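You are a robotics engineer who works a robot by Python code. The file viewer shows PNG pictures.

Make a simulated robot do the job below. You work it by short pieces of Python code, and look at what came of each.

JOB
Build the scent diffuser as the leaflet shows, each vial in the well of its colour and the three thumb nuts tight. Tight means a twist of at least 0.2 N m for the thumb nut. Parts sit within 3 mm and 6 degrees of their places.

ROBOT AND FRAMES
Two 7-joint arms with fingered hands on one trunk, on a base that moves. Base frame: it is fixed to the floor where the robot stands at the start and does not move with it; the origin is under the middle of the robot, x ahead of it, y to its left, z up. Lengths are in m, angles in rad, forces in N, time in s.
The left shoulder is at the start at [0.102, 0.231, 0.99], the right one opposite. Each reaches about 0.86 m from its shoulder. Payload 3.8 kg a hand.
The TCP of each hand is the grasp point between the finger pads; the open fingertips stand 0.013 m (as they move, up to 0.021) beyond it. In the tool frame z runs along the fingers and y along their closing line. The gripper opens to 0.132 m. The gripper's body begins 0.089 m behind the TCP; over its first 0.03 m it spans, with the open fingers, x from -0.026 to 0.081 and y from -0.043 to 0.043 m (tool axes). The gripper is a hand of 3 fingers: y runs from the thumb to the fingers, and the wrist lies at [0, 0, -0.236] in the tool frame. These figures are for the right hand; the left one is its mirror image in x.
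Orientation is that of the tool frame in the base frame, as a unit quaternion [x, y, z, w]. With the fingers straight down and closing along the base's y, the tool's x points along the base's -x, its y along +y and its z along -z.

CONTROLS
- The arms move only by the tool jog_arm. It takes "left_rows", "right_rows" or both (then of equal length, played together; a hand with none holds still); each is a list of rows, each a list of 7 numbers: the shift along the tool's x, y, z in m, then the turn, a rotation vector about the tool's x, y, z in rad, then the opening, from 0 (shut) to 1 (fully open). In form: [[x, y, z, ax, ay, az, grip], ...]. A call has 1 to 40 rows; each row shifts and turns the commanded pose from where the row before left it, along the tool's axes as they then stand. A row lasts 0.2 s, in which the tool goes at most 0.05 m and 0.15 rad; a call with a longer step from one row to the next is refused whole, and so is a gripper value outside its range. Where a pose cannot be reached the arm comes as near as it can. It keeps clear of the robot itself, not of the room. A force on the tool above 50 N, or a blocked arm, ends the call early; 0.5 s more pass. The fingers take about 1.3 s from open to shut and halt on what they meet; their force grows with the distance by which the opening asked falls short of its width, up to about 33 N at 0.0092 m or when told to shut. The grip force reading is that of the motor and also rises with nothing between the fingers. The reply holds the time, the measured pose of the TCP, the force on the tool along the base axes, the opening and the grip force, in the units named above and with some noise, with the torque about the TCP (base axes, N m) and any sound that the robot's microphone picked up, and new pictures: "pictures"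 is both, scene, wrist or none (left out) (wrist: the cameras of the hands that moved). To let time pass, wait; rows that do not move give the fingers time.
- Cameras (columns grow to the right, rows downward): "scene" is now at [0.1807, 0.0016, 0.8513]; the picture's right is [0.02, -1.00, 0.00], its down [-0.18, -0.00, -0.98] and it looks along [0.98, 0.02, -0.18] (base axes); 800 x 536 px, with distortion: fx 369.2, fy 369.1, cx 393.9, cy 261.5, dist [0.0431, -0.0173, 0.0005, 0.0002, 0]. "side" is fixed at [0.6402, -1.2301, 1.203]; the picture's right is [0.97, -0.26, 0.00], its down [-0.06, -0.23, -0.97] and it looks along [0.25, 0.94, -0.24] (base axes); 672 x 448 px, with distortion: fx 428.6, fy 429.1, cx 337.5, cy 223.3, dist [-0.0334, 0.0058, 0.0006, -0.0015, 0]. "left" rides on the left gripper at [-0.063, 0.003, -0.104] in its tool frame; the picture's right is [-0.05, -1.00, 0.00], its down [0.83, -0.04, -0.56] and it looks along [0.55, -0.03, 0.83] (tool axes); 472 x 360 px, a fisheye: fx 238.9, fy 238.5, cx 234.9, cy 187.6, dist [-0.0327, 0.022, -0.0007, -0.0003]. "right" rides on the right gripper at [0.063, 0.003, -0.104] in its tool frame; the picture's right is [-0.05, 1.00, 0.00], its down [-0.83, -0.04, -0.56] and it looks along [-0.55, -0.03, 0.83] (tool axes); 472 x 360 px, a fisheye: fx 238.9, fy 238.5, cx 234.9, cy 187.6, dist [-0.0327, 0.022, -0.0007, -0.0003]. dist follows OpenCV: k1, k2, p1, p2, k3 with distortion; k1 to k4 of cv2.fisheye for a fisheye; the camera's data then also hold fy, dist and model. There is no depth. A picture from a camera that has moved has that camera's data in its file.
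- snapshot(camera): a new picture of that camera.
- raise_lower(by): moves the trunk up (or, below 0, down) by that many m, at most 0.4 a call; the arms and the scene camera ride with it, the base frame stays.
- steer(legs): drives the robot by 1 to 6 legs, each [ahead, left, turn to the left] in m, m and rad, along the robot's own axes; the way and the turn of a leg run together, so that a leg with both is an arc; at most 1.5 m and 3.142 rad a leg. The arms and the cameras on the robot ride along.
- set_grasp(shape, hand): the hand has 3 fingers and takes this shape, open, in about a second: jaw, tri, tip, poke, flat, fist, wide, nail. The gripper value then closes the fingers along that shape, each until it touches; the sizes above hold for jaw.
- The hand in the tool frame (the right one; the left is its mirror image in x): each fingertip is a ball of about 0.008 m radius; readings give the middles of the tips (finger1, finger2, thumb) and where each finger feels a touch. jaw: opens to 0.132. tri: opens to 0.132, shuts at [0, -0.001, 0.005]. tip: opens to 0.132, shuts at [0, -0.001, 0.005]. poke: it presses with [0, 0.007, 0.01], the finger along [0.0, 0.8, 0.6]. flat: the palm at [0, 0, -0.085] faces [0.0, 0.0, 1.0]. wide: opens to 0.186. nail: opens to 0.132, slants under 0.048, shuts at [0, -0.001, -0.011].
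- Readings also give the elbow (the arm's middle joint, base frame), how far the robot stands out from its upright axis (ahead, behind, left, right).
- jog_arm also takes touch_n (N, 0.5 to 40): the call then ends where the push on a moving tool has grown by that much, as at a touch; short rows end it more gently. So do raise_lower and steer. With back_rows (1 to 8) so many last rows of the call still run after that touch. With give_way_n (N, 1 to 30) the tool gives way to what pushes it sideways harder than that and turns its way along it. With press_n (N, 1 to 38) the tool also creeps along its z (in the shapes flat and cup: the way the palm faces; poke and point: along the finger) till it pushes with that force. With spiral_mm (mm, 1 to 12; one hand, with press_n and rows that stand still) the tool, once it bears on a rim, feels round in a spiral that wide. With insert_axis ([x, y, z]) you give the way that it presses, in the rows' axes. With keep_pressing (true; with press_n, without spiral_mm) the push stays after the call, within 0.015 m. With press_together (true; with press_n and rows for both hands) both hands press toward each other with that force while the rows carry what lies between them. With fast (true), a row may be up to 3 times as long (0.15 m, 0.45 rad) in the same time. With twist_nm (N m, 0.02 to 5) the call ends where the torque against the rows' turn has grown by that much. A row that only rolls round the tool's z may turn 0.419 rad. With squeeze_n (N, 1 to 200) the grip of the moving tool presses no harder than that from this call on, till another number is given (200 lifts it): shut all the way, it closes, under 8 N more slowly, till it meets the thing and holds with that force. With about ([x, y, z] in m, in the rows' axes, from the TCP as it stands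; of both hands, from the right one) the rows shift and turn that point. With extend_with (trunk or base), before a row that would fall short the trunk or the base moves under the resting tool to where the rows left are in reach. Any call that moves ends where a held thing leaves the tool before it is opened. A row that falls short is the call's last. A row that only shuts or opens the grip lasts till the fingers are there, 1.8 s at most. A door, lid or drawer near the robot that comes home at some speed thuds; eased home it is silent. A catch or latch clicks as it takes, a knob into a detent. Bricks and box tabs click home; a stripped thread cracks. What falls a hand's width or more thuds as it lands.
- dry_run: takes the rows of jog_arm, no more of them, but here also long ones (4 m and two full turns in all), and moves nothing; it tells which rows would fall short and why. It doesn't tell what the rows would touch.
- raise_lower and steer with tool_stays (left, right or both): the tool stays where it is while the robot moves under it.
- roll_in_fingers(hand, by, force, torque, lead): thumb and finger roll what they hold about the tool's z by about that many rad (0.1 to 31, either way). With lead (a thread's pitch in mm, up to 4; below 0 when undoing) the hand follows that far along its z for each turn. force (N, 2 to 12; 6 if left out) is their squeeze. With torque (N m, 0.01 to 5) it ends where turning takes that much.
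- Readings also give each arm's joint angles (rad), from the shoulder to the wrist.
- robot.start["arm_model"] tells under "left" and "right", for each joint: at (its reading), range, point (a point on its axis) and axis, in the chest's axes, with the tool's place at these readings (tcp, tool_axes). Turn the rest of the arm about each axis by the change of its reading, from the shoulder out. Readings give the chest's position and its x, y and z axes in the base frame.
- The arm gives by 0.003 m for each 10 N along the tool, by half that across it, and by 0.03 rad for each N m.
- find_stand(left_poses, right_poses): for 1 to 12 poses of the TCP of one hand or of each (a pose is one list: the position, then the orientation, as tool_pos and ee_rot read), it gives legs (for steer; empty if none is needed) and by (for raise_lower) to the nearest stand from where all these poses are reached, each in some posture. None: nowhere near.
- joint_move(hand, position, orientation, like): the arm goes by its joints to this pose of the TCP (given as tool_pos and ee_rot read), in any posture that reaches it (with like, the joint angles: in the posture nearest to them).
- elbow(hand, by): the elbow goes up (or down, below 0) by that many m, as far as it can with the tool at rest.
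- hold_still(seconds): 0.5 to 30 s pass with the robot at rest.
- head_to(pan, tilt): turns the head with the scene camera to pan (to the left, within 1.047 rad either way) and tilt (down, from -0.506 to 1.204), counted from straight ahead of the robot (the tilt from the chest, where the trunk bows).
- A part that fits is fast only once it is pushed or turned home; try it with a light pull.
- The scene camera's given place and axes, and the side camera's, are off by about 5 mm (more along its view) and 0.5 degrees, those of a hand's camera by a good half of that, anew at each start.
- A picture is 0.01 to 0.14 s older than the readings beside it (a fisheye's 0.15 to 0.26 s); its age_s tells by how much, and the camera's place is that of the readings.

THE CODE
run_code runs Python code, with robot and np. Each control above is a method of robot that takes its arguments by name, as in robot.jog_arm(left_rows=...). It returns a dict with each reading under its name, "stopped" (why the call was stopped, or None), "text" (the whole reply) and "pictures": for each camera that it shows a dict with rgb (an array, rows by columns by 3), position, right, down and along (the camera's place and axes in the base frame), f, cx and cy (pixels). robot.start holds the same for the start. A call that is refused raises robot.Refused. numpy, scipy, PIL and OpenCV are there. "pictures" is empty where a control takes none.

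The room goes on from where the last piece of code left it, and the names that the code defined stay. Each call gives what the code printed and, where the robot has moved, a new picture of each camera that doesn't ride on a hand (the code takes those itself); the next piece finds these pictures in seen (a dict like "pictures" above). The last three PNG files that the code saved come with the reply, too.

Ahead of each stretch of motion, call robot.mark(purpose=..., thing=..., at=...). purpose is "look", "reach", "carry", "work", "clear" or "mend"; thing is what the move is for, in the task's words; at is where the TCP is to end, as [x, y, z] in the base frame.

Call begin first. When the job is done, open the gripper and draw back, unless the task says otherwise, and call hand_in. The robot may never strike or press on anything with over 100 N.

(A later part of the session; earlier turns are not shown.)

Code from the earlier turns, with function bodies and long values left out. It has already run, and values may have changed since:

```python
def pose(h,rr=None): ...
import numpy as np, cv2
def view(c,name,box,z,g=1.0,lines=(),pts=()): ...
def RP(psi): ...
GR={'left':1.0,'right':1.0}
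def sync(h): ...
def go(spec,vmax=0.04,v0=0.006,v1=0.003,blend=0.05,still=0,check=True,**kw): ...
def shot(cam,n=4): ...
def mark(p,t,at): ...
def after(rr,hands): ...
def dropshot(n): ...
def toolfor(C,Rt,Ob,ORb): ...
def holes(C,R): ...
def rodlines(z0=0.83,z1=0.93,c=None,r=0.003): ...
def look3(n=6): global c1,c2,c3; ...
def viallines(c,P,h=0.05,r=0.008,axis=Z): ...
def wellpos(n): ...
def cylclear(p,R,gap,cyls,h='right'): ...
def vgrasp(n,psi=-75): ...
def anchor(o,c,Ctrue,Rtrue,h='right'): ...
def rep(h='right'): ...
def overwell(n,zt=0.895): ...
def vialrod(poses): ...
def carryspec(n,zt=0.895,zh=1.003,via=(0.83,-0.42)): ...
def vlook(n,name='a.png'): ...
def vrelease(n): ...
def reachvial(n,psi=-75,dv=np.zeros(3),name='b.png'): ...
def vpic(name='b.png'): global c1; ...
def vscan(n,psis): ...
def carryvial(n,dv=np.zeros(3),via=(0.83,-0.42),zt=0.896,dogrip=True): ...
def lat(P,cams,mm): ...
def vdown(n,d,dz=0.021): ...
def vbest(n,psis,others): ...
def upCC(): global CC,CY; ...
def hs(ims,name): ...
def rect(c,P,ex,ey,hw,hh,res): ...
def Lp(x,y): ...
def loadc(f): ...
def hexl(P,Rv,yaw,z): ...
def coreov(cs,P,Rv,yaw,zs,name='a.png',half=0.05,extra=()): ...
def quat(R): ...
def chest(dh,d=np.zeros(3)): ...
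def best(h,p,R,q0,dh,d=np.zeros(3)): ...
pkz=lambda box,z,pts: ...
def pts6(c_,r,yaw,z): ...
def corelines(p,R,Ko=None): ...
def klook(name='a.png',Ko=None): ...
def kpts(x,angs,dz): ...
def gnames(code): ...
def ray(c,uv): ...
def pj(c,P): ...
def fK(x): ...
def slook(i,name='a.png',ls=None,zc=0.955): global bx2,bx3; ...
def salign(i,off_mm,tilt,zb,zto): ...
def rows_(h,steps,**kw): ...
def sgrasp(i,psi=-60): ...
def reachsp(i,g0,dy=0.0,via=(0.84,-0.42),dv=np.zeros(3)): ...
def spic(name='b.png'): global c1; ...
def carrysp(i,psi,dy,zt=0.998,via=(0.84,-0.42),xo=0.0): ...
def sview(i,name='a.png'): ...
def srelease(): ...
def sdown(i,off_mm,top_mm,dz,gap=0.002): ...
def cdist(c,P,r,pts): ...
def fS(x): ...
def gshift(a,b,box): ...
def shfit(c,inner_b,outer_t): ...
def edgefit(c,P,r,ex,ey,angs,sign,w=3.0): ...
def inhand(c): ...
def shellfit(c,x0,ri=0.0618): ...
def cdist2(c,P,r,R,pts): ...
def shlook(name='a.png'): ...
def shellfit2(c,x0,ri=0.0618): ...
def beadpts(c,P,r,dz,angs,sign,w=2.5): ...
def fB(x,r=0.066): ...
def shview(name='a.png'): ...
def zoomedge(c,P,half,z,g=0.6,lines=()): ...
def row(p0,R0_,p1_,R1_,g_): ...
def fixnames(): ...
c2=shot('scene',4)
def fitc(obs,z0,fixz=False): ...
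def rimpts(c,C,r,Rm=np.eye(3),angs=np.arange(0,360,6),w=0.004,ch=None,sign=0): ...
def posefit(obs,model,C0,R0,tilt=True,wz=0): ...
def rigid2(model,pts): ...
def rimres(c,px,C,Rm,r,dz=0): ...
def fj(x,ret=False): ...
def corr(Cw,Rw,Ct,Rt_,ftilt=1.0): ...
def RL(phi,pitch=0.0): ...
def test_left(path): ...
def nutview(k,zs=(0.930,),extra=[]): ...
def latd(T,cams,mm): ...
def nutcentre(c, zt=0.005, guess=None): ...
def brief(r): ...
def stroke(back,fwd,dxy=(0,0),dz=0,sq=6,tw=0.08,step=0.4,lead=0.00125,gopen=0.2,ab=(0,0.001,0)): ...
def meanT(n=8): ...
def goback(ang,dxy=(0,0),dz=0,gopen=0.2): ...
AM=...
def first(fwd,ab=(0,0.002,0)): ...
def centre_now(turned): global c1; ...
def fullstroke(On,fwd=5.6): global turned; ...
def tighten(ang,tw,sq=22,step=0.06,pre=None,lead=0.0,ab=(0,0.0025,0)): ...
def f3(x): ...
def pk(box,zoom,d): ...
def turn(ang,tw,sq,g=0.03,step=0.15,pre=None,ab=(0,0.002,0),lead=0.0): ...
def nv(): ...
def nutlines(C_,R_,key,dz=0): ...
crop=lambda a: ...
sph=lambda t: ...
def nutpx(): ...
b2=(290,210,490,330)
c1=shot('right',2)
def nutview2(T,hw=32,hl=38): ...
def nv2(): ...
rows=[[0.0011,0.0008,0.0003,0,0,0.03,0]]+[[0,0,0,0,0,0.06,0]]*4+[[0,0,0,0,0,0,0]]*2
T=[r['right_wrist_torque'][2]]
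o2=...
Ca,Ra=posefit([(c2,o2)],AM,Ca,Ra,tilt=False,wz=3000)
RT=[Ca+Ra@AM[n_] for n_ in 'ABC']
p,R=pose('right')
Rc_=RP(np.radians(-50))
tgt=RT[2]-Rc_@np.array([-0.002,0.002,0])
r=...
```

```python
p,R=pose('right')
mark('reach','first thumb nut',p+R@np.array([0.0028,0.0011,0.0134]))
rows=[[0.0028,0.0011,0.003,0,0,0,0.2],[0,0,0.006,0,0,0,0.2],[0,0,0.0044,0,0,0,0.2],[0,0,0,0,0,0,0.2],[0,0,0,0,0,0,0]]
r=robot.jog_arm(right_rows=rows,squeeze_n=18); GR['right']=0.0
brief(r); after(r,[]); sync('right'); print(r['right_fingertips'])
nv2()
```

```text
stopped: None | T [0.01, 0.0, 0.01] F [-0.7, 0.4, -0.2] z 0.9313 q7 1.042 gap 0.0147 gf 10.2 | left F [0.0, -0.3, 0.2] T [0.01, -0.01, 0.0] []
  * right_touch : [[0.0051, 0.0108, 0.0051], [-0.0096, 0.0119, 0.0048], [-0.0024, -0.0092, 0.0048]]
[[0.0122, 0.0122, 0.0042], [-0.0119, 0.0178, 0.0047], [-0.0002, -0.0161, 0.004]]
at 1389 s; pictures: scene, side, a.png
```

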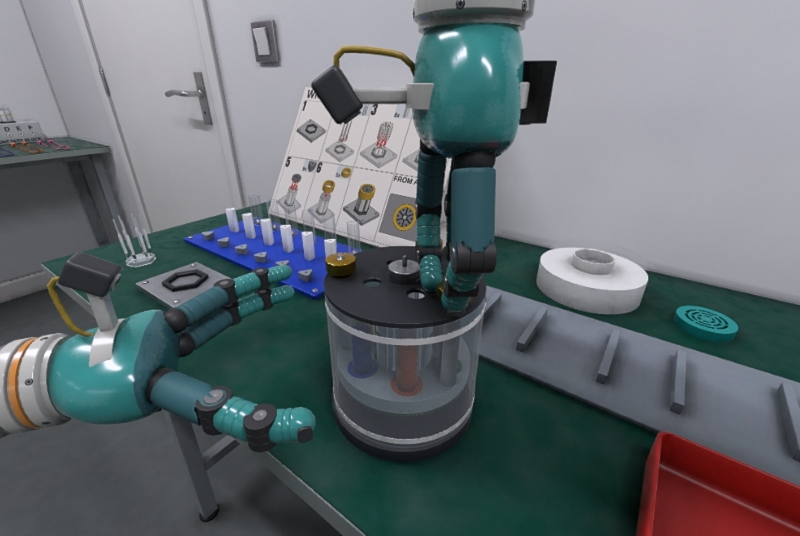

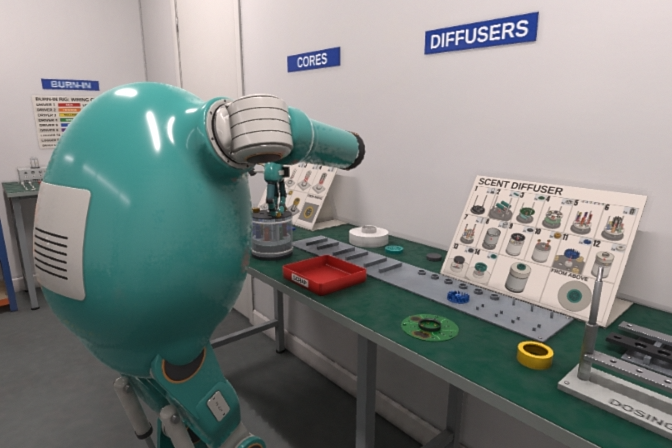

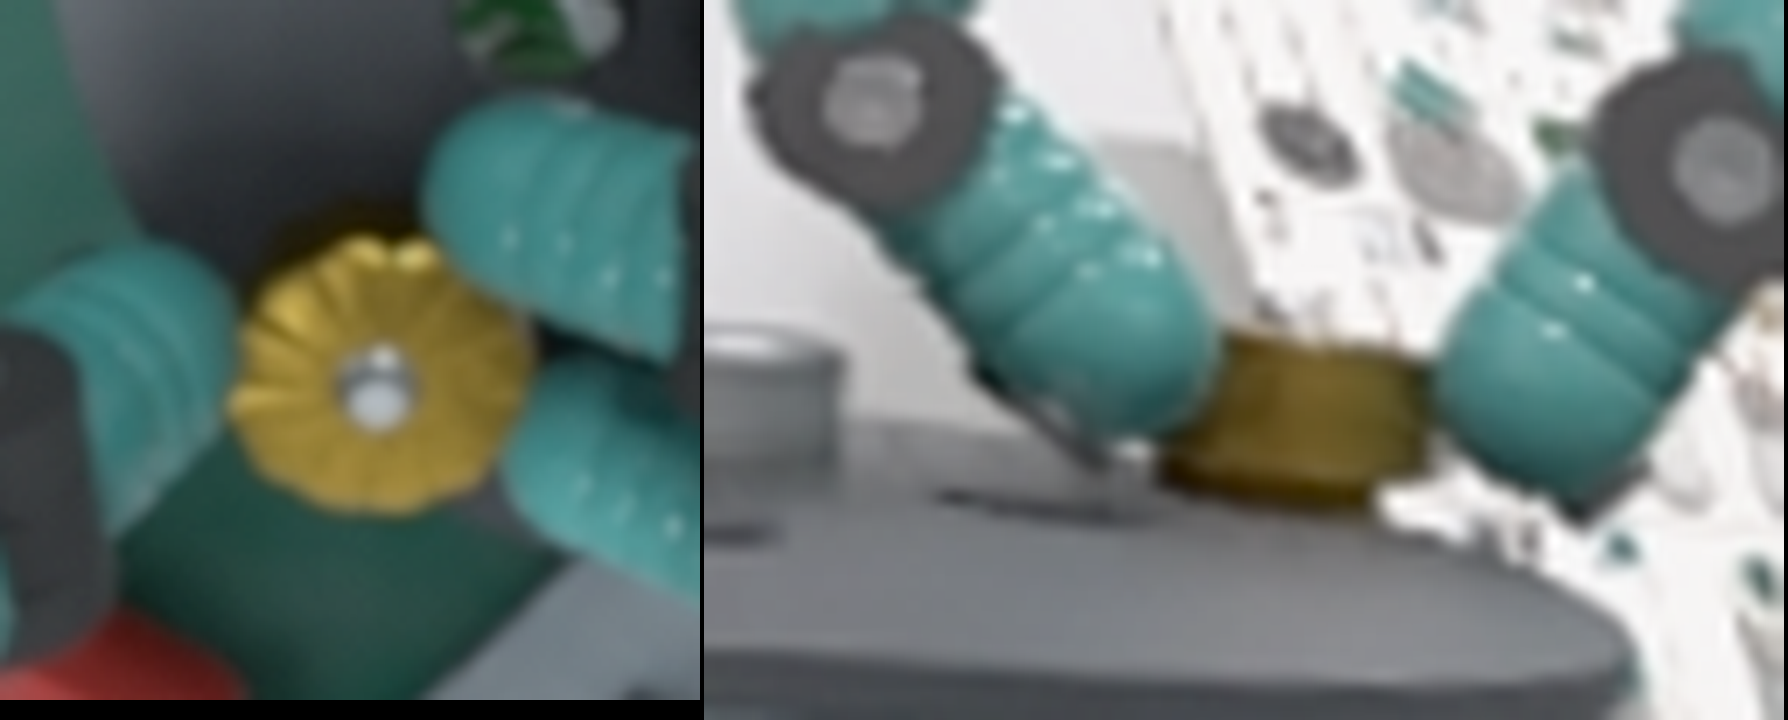

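```python
mark('work','first thumb nut',pose('right')[0])
cC0=c1
r=turn(0.72,0.25,19,g=0.0,step=0.06,ab=(-0.003,0.0028,0))
T=[r['right_wrist_torque'][2]]
for i in range(2):
    r=robot.hold_still(seconds=0.5); T.append(r['right_wrist_torque'][2])
after(r,[]); print(T,r['right_mean force'])
nv2()
def nettorque(T,F,px):
    p,R=pose('right')
    off=R@np.array([-(px[1]-175.4)/1630,0.002+(px[0]-237.7)/1850,0])
    return np.mean(T)-(off[0]*F[1]-off[1]*F[0])
```

```text
stopped: None | T [0.0, -0.04, 0.25] F [-3.0, -0.6, -1.8] z 0.9314 q7 1.74 gap 0.0134 gf 18.8 | left F [-0.1, -0.5, 0.1] T [-0.01, -0.02, 0.02] []
  * right_touch : [[0.0062, 0.0083, 0.0035], [-0.0105, 0.0141, 0.0056], [0.0006, -0.0092, 0.0042]]
turned 0.698 tips [[0.0114, 0.0081, 0.0023], [-0.0118, 0.0196, 0.005], [-0.0001, -0.015, 0.0042]]
  * right_touch : [[0.0064, 0.008, 0.004], [-0.0108, 0.0138, 0.0043], [-0.0002, -0.0089, 0.0043]]
[0.25, 0.24, 0.23] [-2.76, -0.98, -0.28]
at 1395 s; pictures: scene, side, a.png
```

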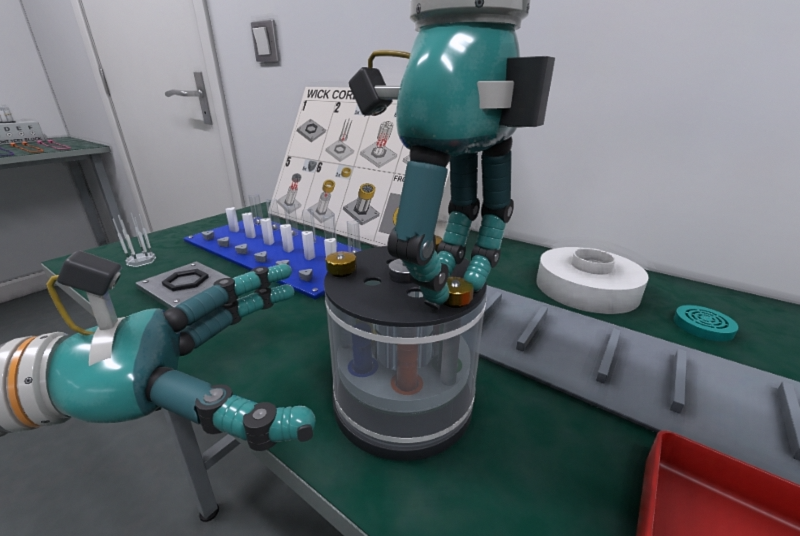

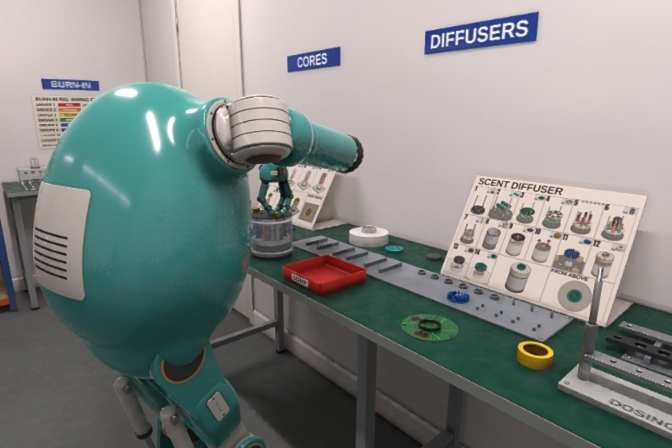

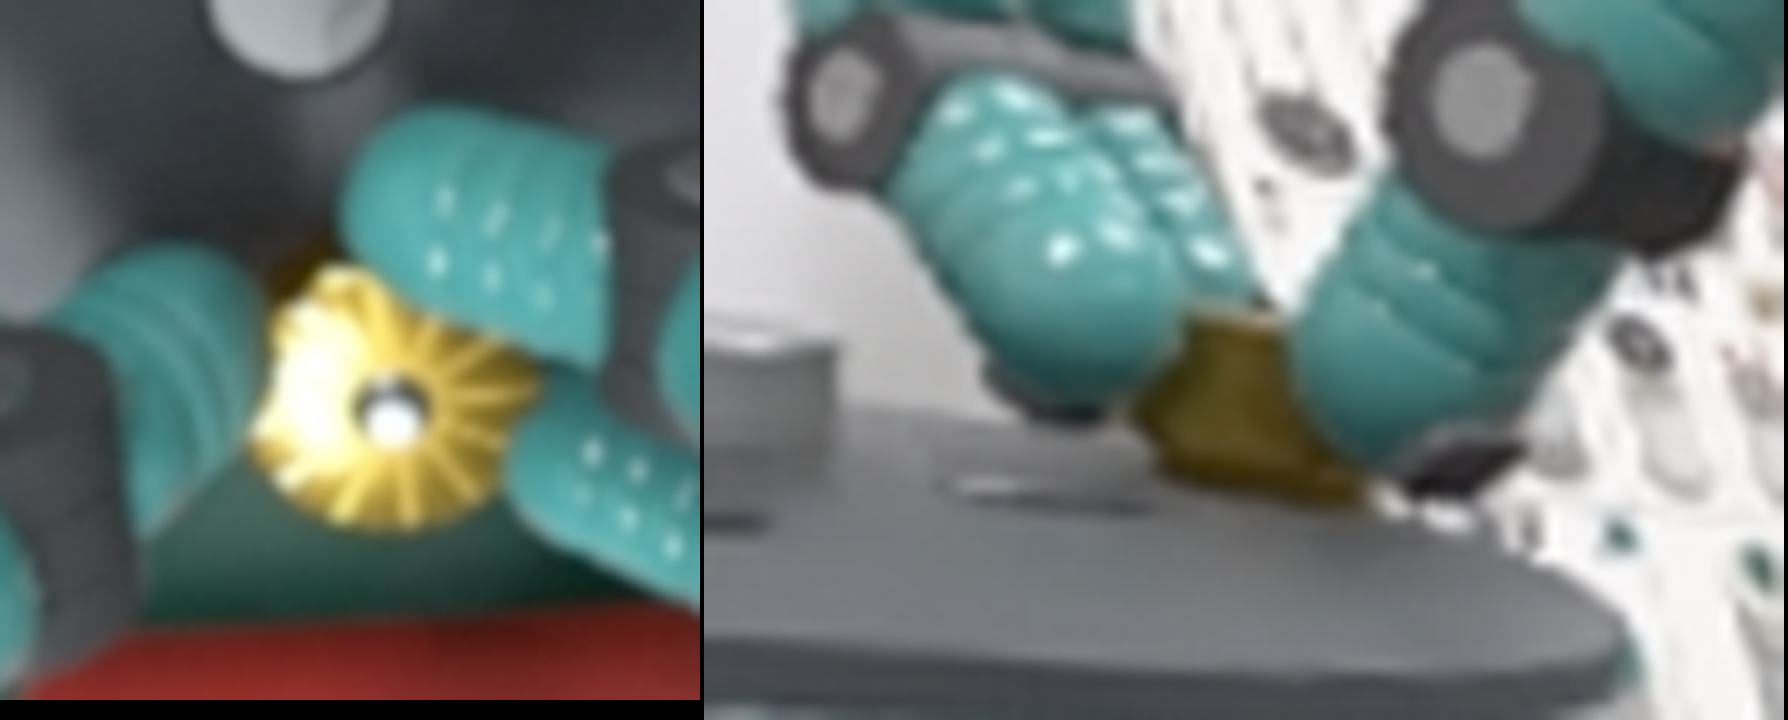

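```python
mark('work','first thumb nut',pose('right')[0])
cC1=shot('right',4)
rows=[[0,0,0.0001,0,0,0.06,0]]*4+[[0,0,0,0,0,0,0]]*2
r=robot.jog_arm(right_rows=rows,squeeze_n=20,about=[-0.0038,0.0036,0])
brief(r); after(r,[]); sync('right')
T=[r['right_wrist_torque'][2]]
for i in range(2):
    r=robot.hold_still(seconds=0.5); T.append(r['right_wrist_torque'][2])
after(r,[]); print(T,r['right_mean force'],'net',nettorque(T,r['right_mean force'],(242,183)))
cC2=shot('right',4)
bb=(210,152,272,212)
hs([view(c,None,bb,10,1.3) for c in (cC0,cC1,cC2)],'a.png')
```

```text
stopped: None | T [0.0, 0.0, 0.06] F [-2.5, 4.6, 1.3] z 0.9308 q7 1.976 gap 0.0141 gf 19.9 | left F [-0.4, 0.3, -0.1] T [0.05, -0.03, -0.01] []
  * right_touch : [None, [-0.0109, 0.015, 0.0047], [-0.0029, -0.0092, 0.003]]
  * right_touch : [None, [-0.0104, 0.0151, 0.0052], [-0.0032, -0.0085, 0.0029]]
[0.06, 0.06, 0.04] [-2.77, 3.66, -0.12] net 0.045512525162810624
at 1397 s; pictures: scene, side, a.png
```

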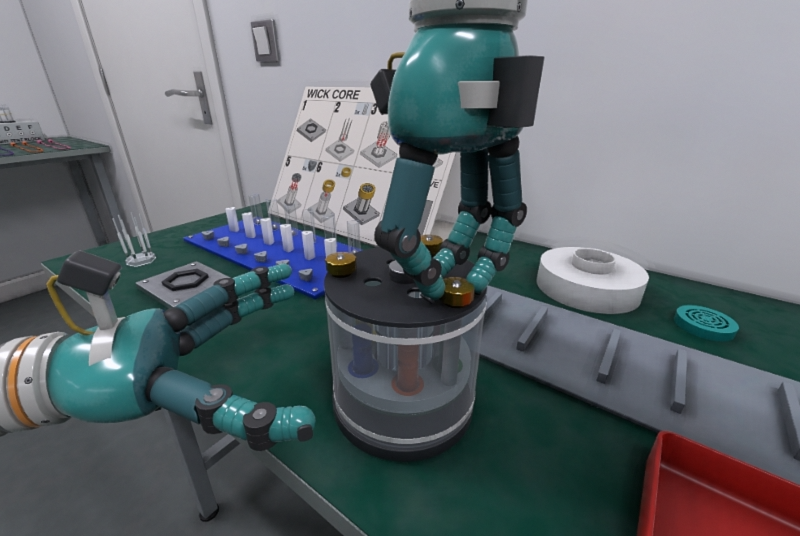

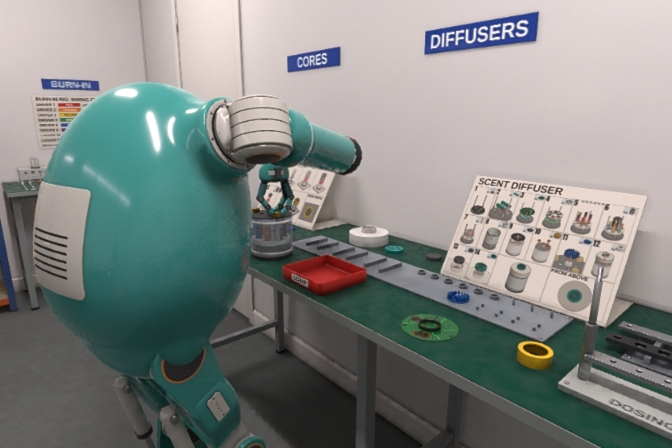

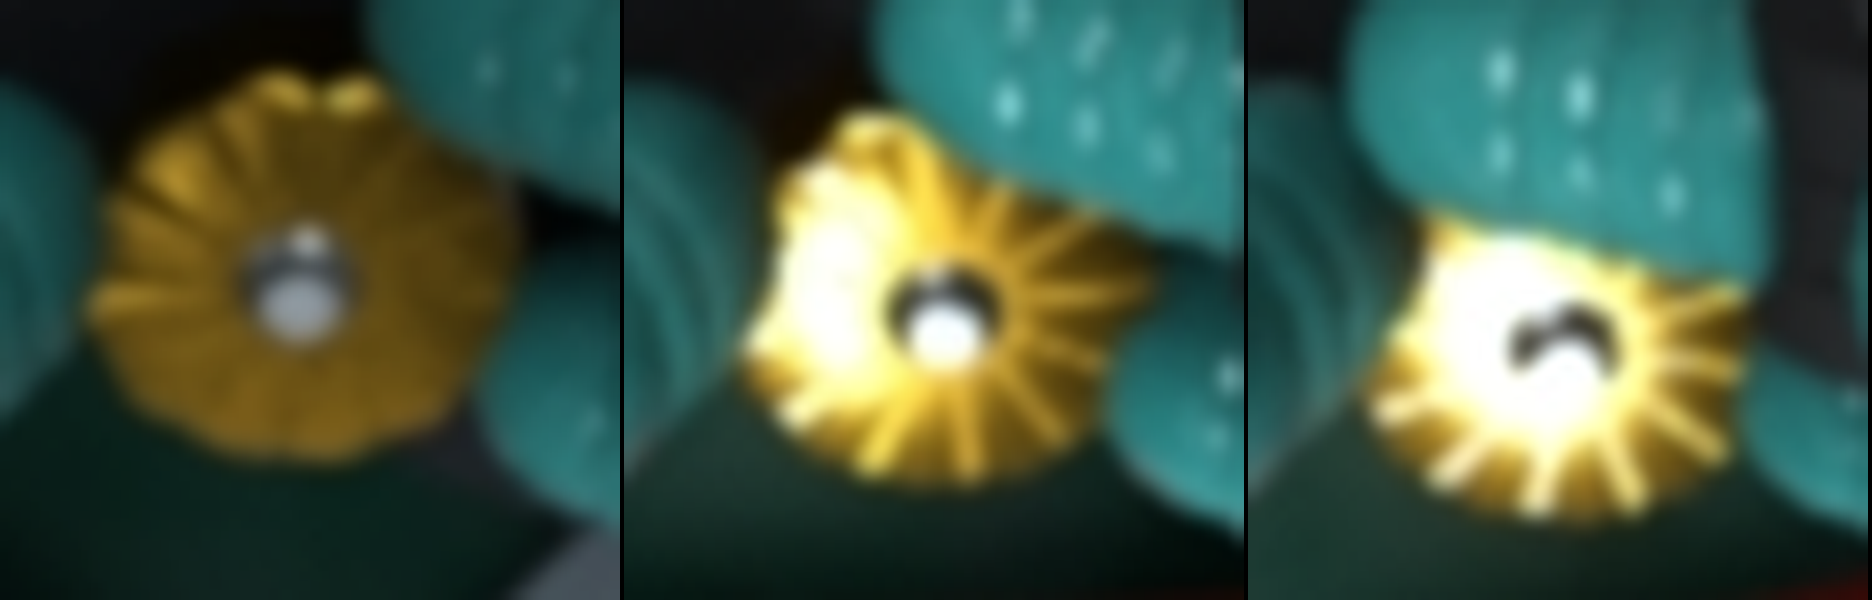

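```python
p,R=pose('right')
mark('clear','first thumb nut',p+[0,0,0.03])
r=robot.jog_arm(right_rows=[[0,0,0,0,0,0,0.22],[0,0,-0.008,0,0,0,0.22]]); GR['right']=0.22
after(r,[]); sync('right')
p,R=pose('right')
Rb_=RP(np.radians(-45))
k=1
tgt=RT[1]-Rb_@np.array([-0.001,0.002,0]); tgt[2]=0.943
mark('reach','second thumb nut',tgt)
r=go({'right':[(p+[0,0,0.022],RP(np.radians(-95)),0.21),(np.r_[(p+tgt)[:2]/2,0.964],RP(np.radians(-70)),0.21),(tgt+[0,0,0.012],Rb_,0.21),(tgt,Rb_,0.21)]},vmax=0.03,still=2,blend=0.015)
nv2()
view(c2,'c.png',(370,200,480,290),12,0.7)
```

```text
right uv [ 0.7871 -0.2551  0.9434] err mm [0.4 0.1 0.4] mrad [-4.  1.  4.] gap 0.0295 gf 0.1 F [-0.4 -0.   0. ] T [-0.01 -0.    0.  ] q [1.724, 0.145, -1.131, 0.979, 1.41, -1.653, 0.651]
at 1403 s; pictures: scene, side, a.png, c.png
```

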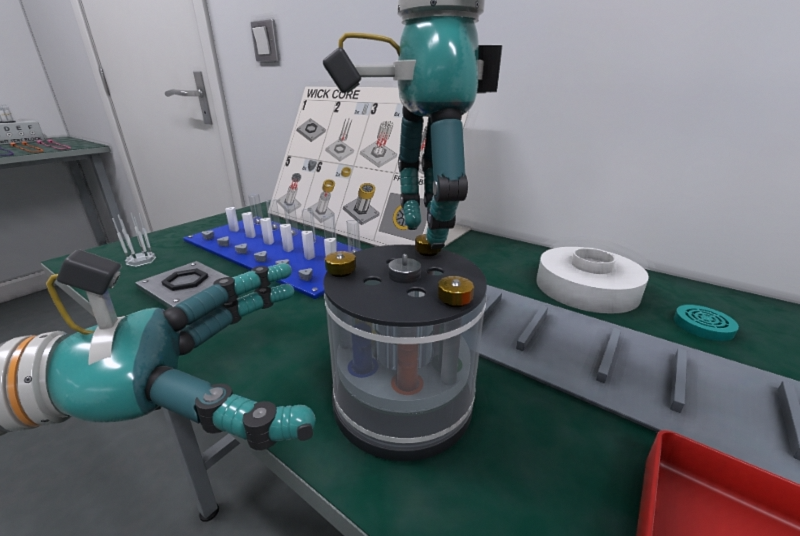

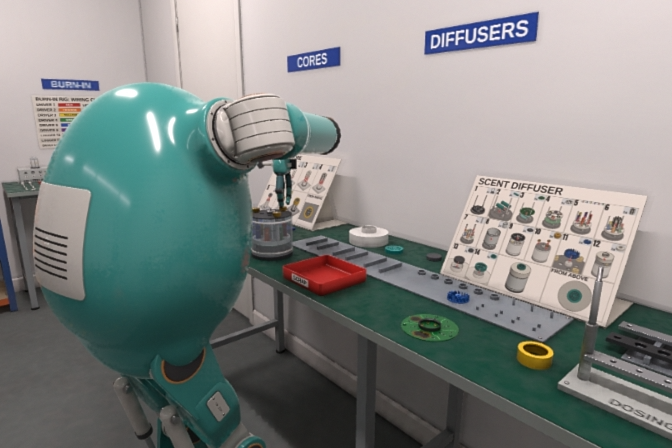

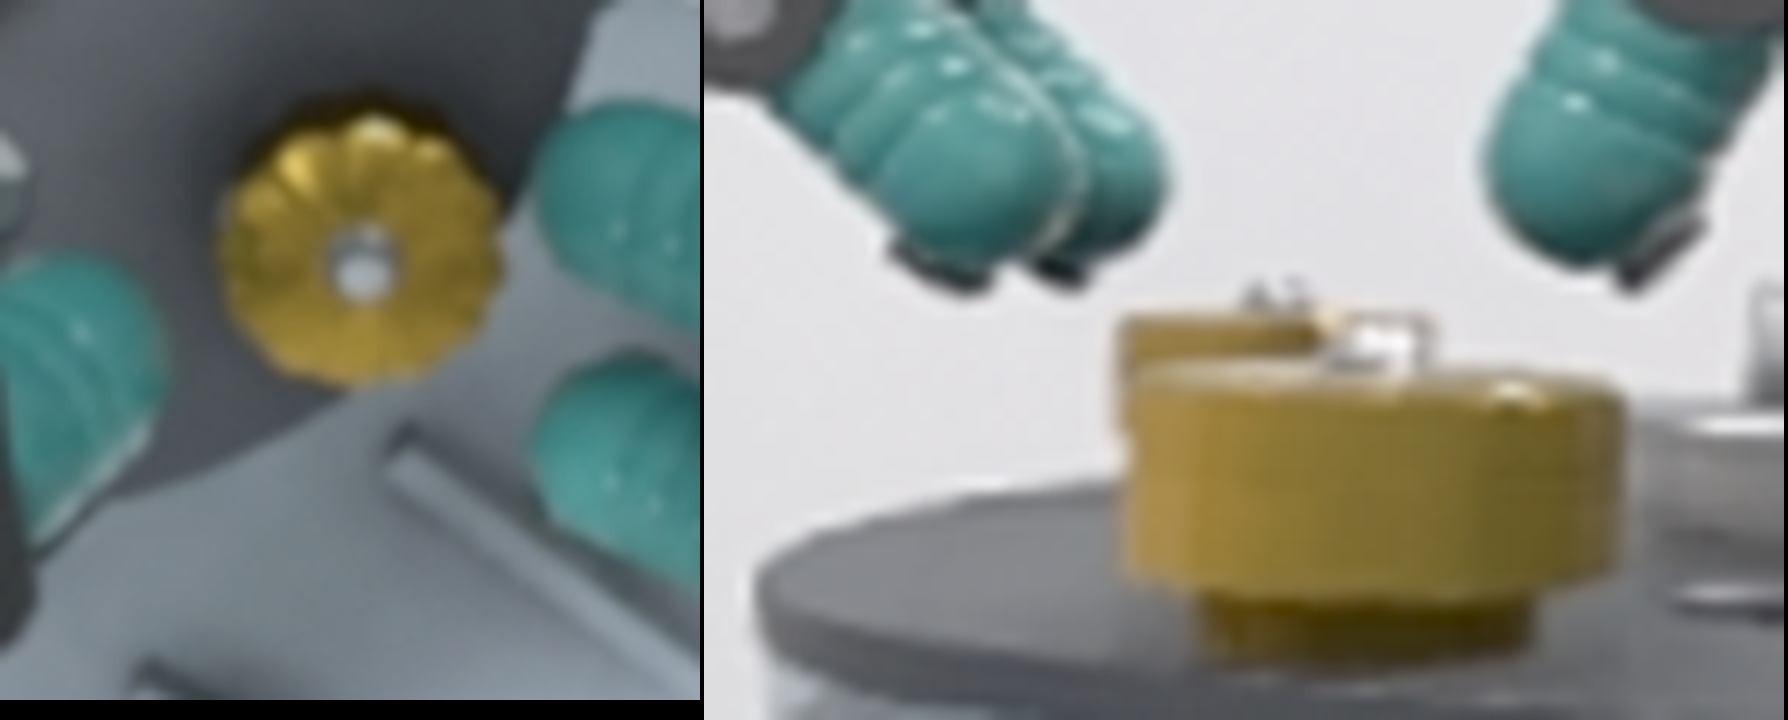

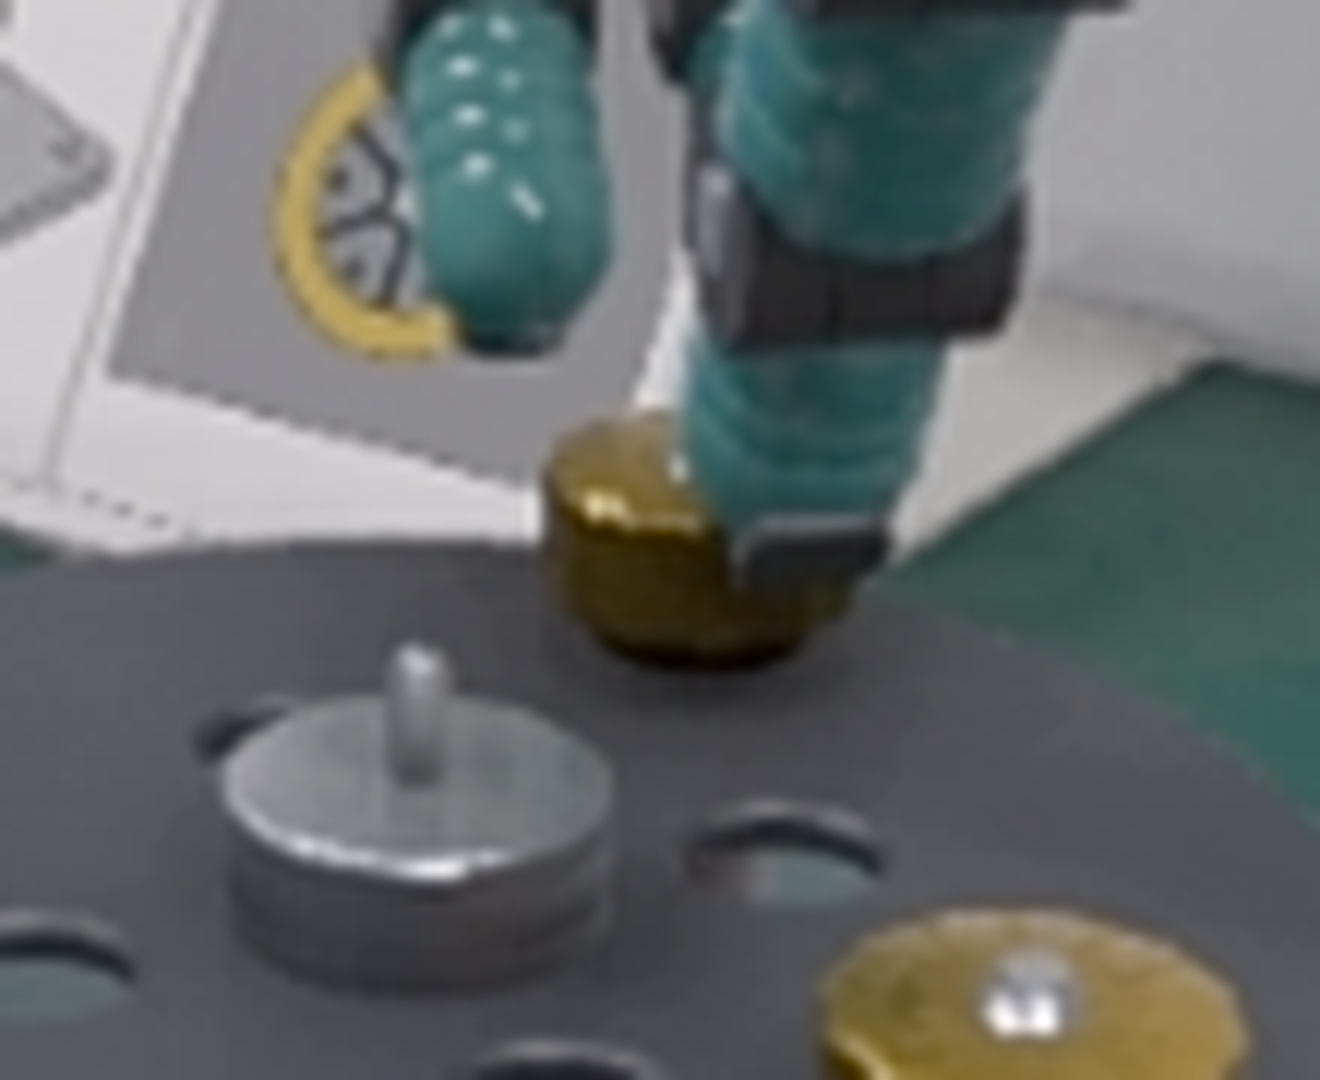

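```python
p,R=pose('right')
mark('reach','second thumb nut',p+R@np.array([0.0015,0,0.0138]))
rows=[[0.0015,0,0.003,0,0,0,0.2],[0,0,0.006,0,0,0,0.2],[0,0,0.0048,0,0,0,0.2],[0,0,0,0,0,0,0.2],[0,0,0,0,0,0,0],[0,0,0,0,0,0,0],[0,0,0,0,0,0,0]]
r=robot.jog_arm(right_rows=rows,squeeze_n=20); GR['right']=0.0
brief(r); after(r,[]); sync('right'); print(r['right_fingertips'])
cB0=shot('right',3)
if abs(r['right_force'][2])<3 and r['right_finger_gap']>0.010:
    mark('work','second thumb nut',pose('right')[0])
    r=turn(0.24,0.25,20,g=0.0,step=0.06,ab=(-0.001,0.002,0))
    T=[r['right_wrist_torque'][2]]
    for i in range(2):
        r=robot.hold_still(seconds=0.5); T.append(r['right_wrist_torque'][2])
    after(r,[]); print(T,r['right_mean force'])
cB1=shot('right',3)
hs([view(c,None,bb,12,1.0) for c in (cB0,cB1)],'a.png')
```

```text
stopped: None | T [-0.01, -0.03, -0.07] F [-1.3, -0.9, 0.8] z 0.9295 q7 0.656 gap 0.0156 gf 20.3 | left F [-0.8, 0.0, 0.8] T [-0.02, -0.01, 0.0] []
  * right_touch : [[0.0094, 0.009, 0.0044], [-0.0079, 0.0111, 0.0049], [-0.0009, -0.011, 0.0046]]
[[0.012, 0.0141, 0.0044], [-0.0124, 0.0153, 0.005], [-0.0002, -0.0172, 0.0041]]
stopped: None | T [0.01, 0.01, 0.14] F [-1.3, -0.9, 0.0] z 0.9293 q7 0.883 gap 0.0152 gf 19.9 | left F [0.4, -0.3, 0.1] T [0.03, -0.01, 0.0] []
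  * right_touch : [[0.008, 0.0089, 0.0052], [-0.0079, 0.0107, 0.0052], [0.0004, -0.0105, 0.0045]]
turned 0.227 tips [[0.0128, 0.0122, 0.0048], [-0.0124, 0.0153, 0.005], [0.0003, -0.0162, 0.0038]]
  * right_touch : [[0.0081, 0.0081, 0.0047], [-0.0081, 0.0112, 0.0052], [0.0005, -0.0102, 0.0038]]
[0.14, 0.12, 0.09] [-1.91, -1.6, -0.08]
at 1408 s; pictures: scene, side, a.png
```

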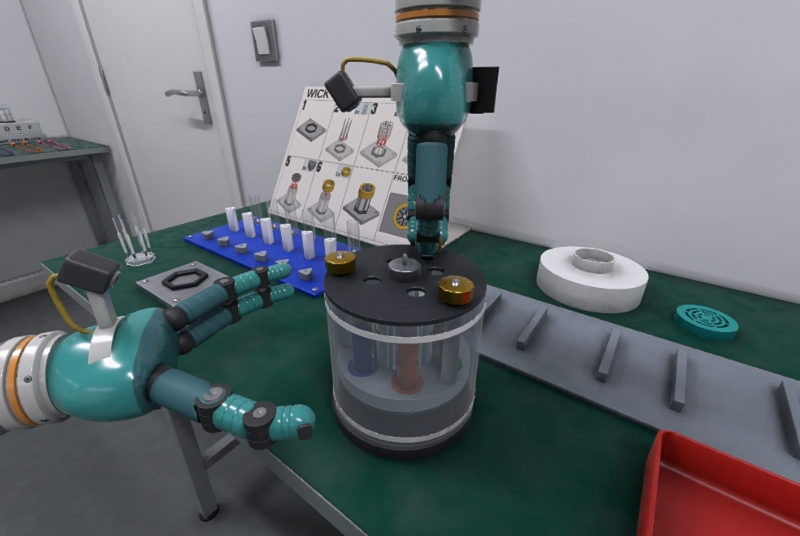

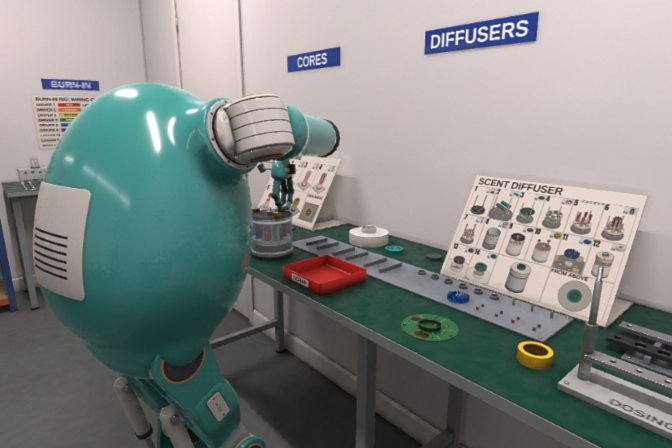

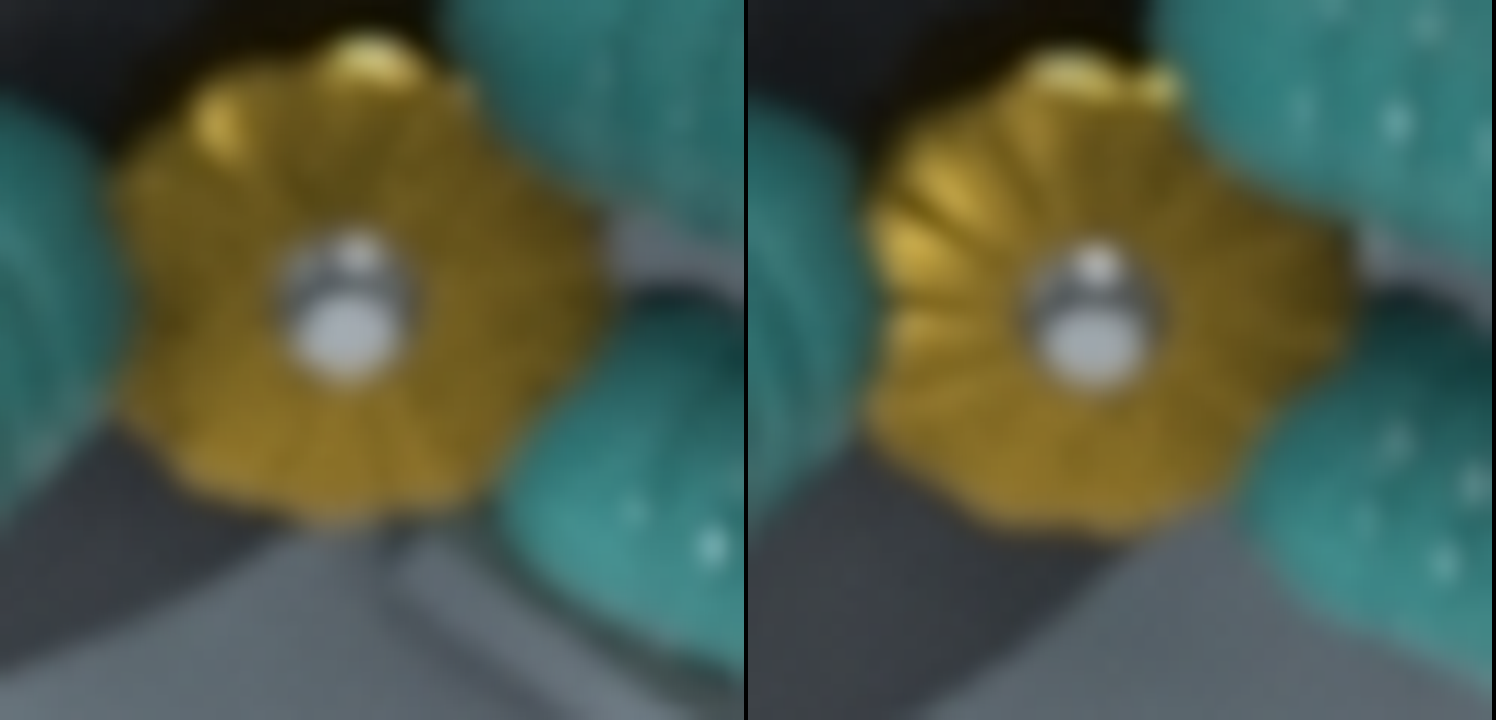

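```python
mark('work','second thumb nut',pose('right')[0])
cs=[cB1]
for i in range(2):
    r=turn(0.21,0.2,21,g=0.0,step=0.07,ab=(-0.002-0.001*i,0.0022,0))
    T=[r['right_wrist_torque'][2]]
    r=robot.hold_still(seconds=0.5); T.append(r['right_wrist_torque'][2])
    after(r,[]); print(T,r['right_mean force'])
    cs.append(shot('right',3))
    if np.mean(T)>0.24: break
hs([view(c,None,bb,10,1.0) for c in cs],'a.png')
```

```text
stopped: None | T [0.0, -0.02, 0.26] F [-3.5, -0.7, 0.6] z 0.9287 q7 1.086 gap 0.0152 gf 21.4 | left F [-0.1, -0.7, -0.6] T [0.0, 0.01, -0.01] []
  * right_touch : [[0.008, 0.0079, 0.0042], [-0.0083, 0.0112, 0.005], [0.0012, -0.0115, 0.0034]]
turned 0.203 tips [[0.0119, 0.0107, 0.0039], [-0.0124, 0.0153, 0.005], [0.0003, -0.0162, 0.0038]]
  * right_touch : [[0.0082, 0.0079, 0.0041], [-0.0083, 0.0113, 0.0047], [0.0008, -0.0113, 0.0026]]
[0.26, 0.23] [-3.13, -0.88, 0.08]
at 1409 s; pictures: scene, side, a.png
```

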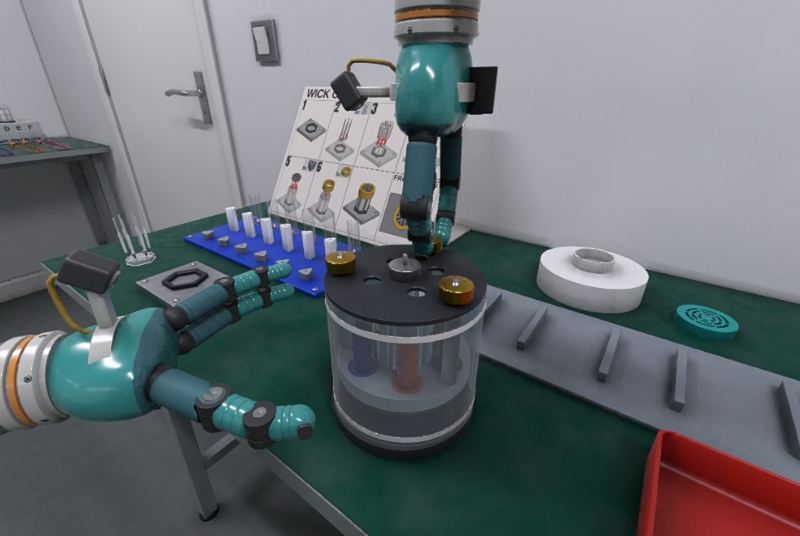

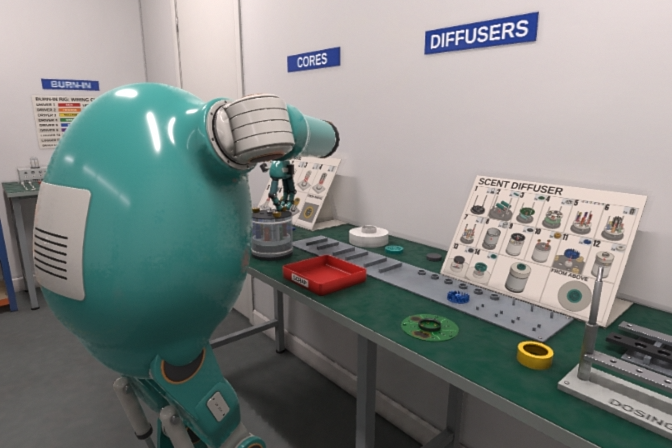

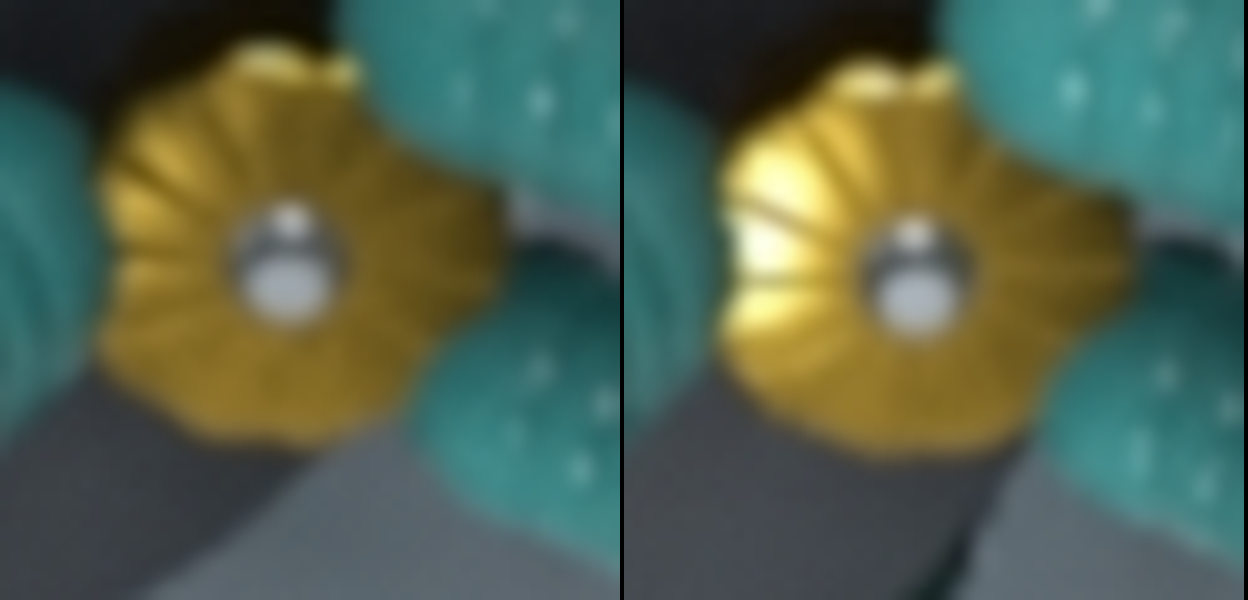

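```python
mark('work','second thumb nut',pose('right')[0])
r=robot.jog_arm(right_rows=[[0,0,0,0,0,0.06,0]]*2+[[0,0,0,0,0,0,0]],squeeze_n=21,about=[-0.0025,0.0022,0])
brief(r); after(r,[]); sync('right')
p,R=pose('right')
mark('clear','second thumb nut',p+[0,0,0.045])
r=robot.jog_arm(right_rows=[[0,0,0,0,0,0,0.21],[0,0,-0.006,0,0,0,0.21],[0,0,-0.016,0,0,0,0.23],[0,0,-0.024,0,0,0,0.3]]); GR['right']=0.3
after(r,[]); sync('right')
look3()
view(c2,'a.png',b2,8,0.7)
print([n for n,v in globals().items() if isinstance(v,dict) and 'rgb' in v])
```

```text
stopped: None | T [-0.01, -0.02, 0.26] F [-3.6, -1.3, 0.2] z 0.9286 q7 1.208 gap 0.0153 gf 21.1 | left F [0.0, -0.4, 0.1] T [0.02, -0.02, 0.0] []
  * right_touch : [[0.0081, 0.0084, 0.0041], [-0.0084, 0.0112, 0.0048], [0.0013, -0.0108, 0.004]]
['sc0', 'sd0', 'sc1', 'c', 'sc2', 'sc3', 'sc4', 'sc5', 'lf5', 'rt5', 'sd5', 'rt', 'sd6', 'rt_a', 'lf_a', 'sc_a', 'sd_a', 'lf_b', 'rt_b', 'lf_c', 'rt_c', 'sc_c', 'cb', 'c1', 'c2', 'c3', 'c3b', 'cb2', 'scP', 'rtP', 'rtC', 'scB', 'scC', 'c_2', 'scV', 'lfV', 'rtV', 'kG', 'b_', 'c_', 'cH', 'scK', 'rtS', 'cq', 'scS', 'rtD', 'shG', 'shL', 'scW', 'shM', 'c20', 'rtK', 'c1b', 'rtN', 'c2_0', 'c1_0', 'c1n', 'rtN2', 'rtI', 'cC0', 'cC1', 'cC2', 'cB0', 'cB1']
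at 1412 s; pictures: scene, side, a.png
```

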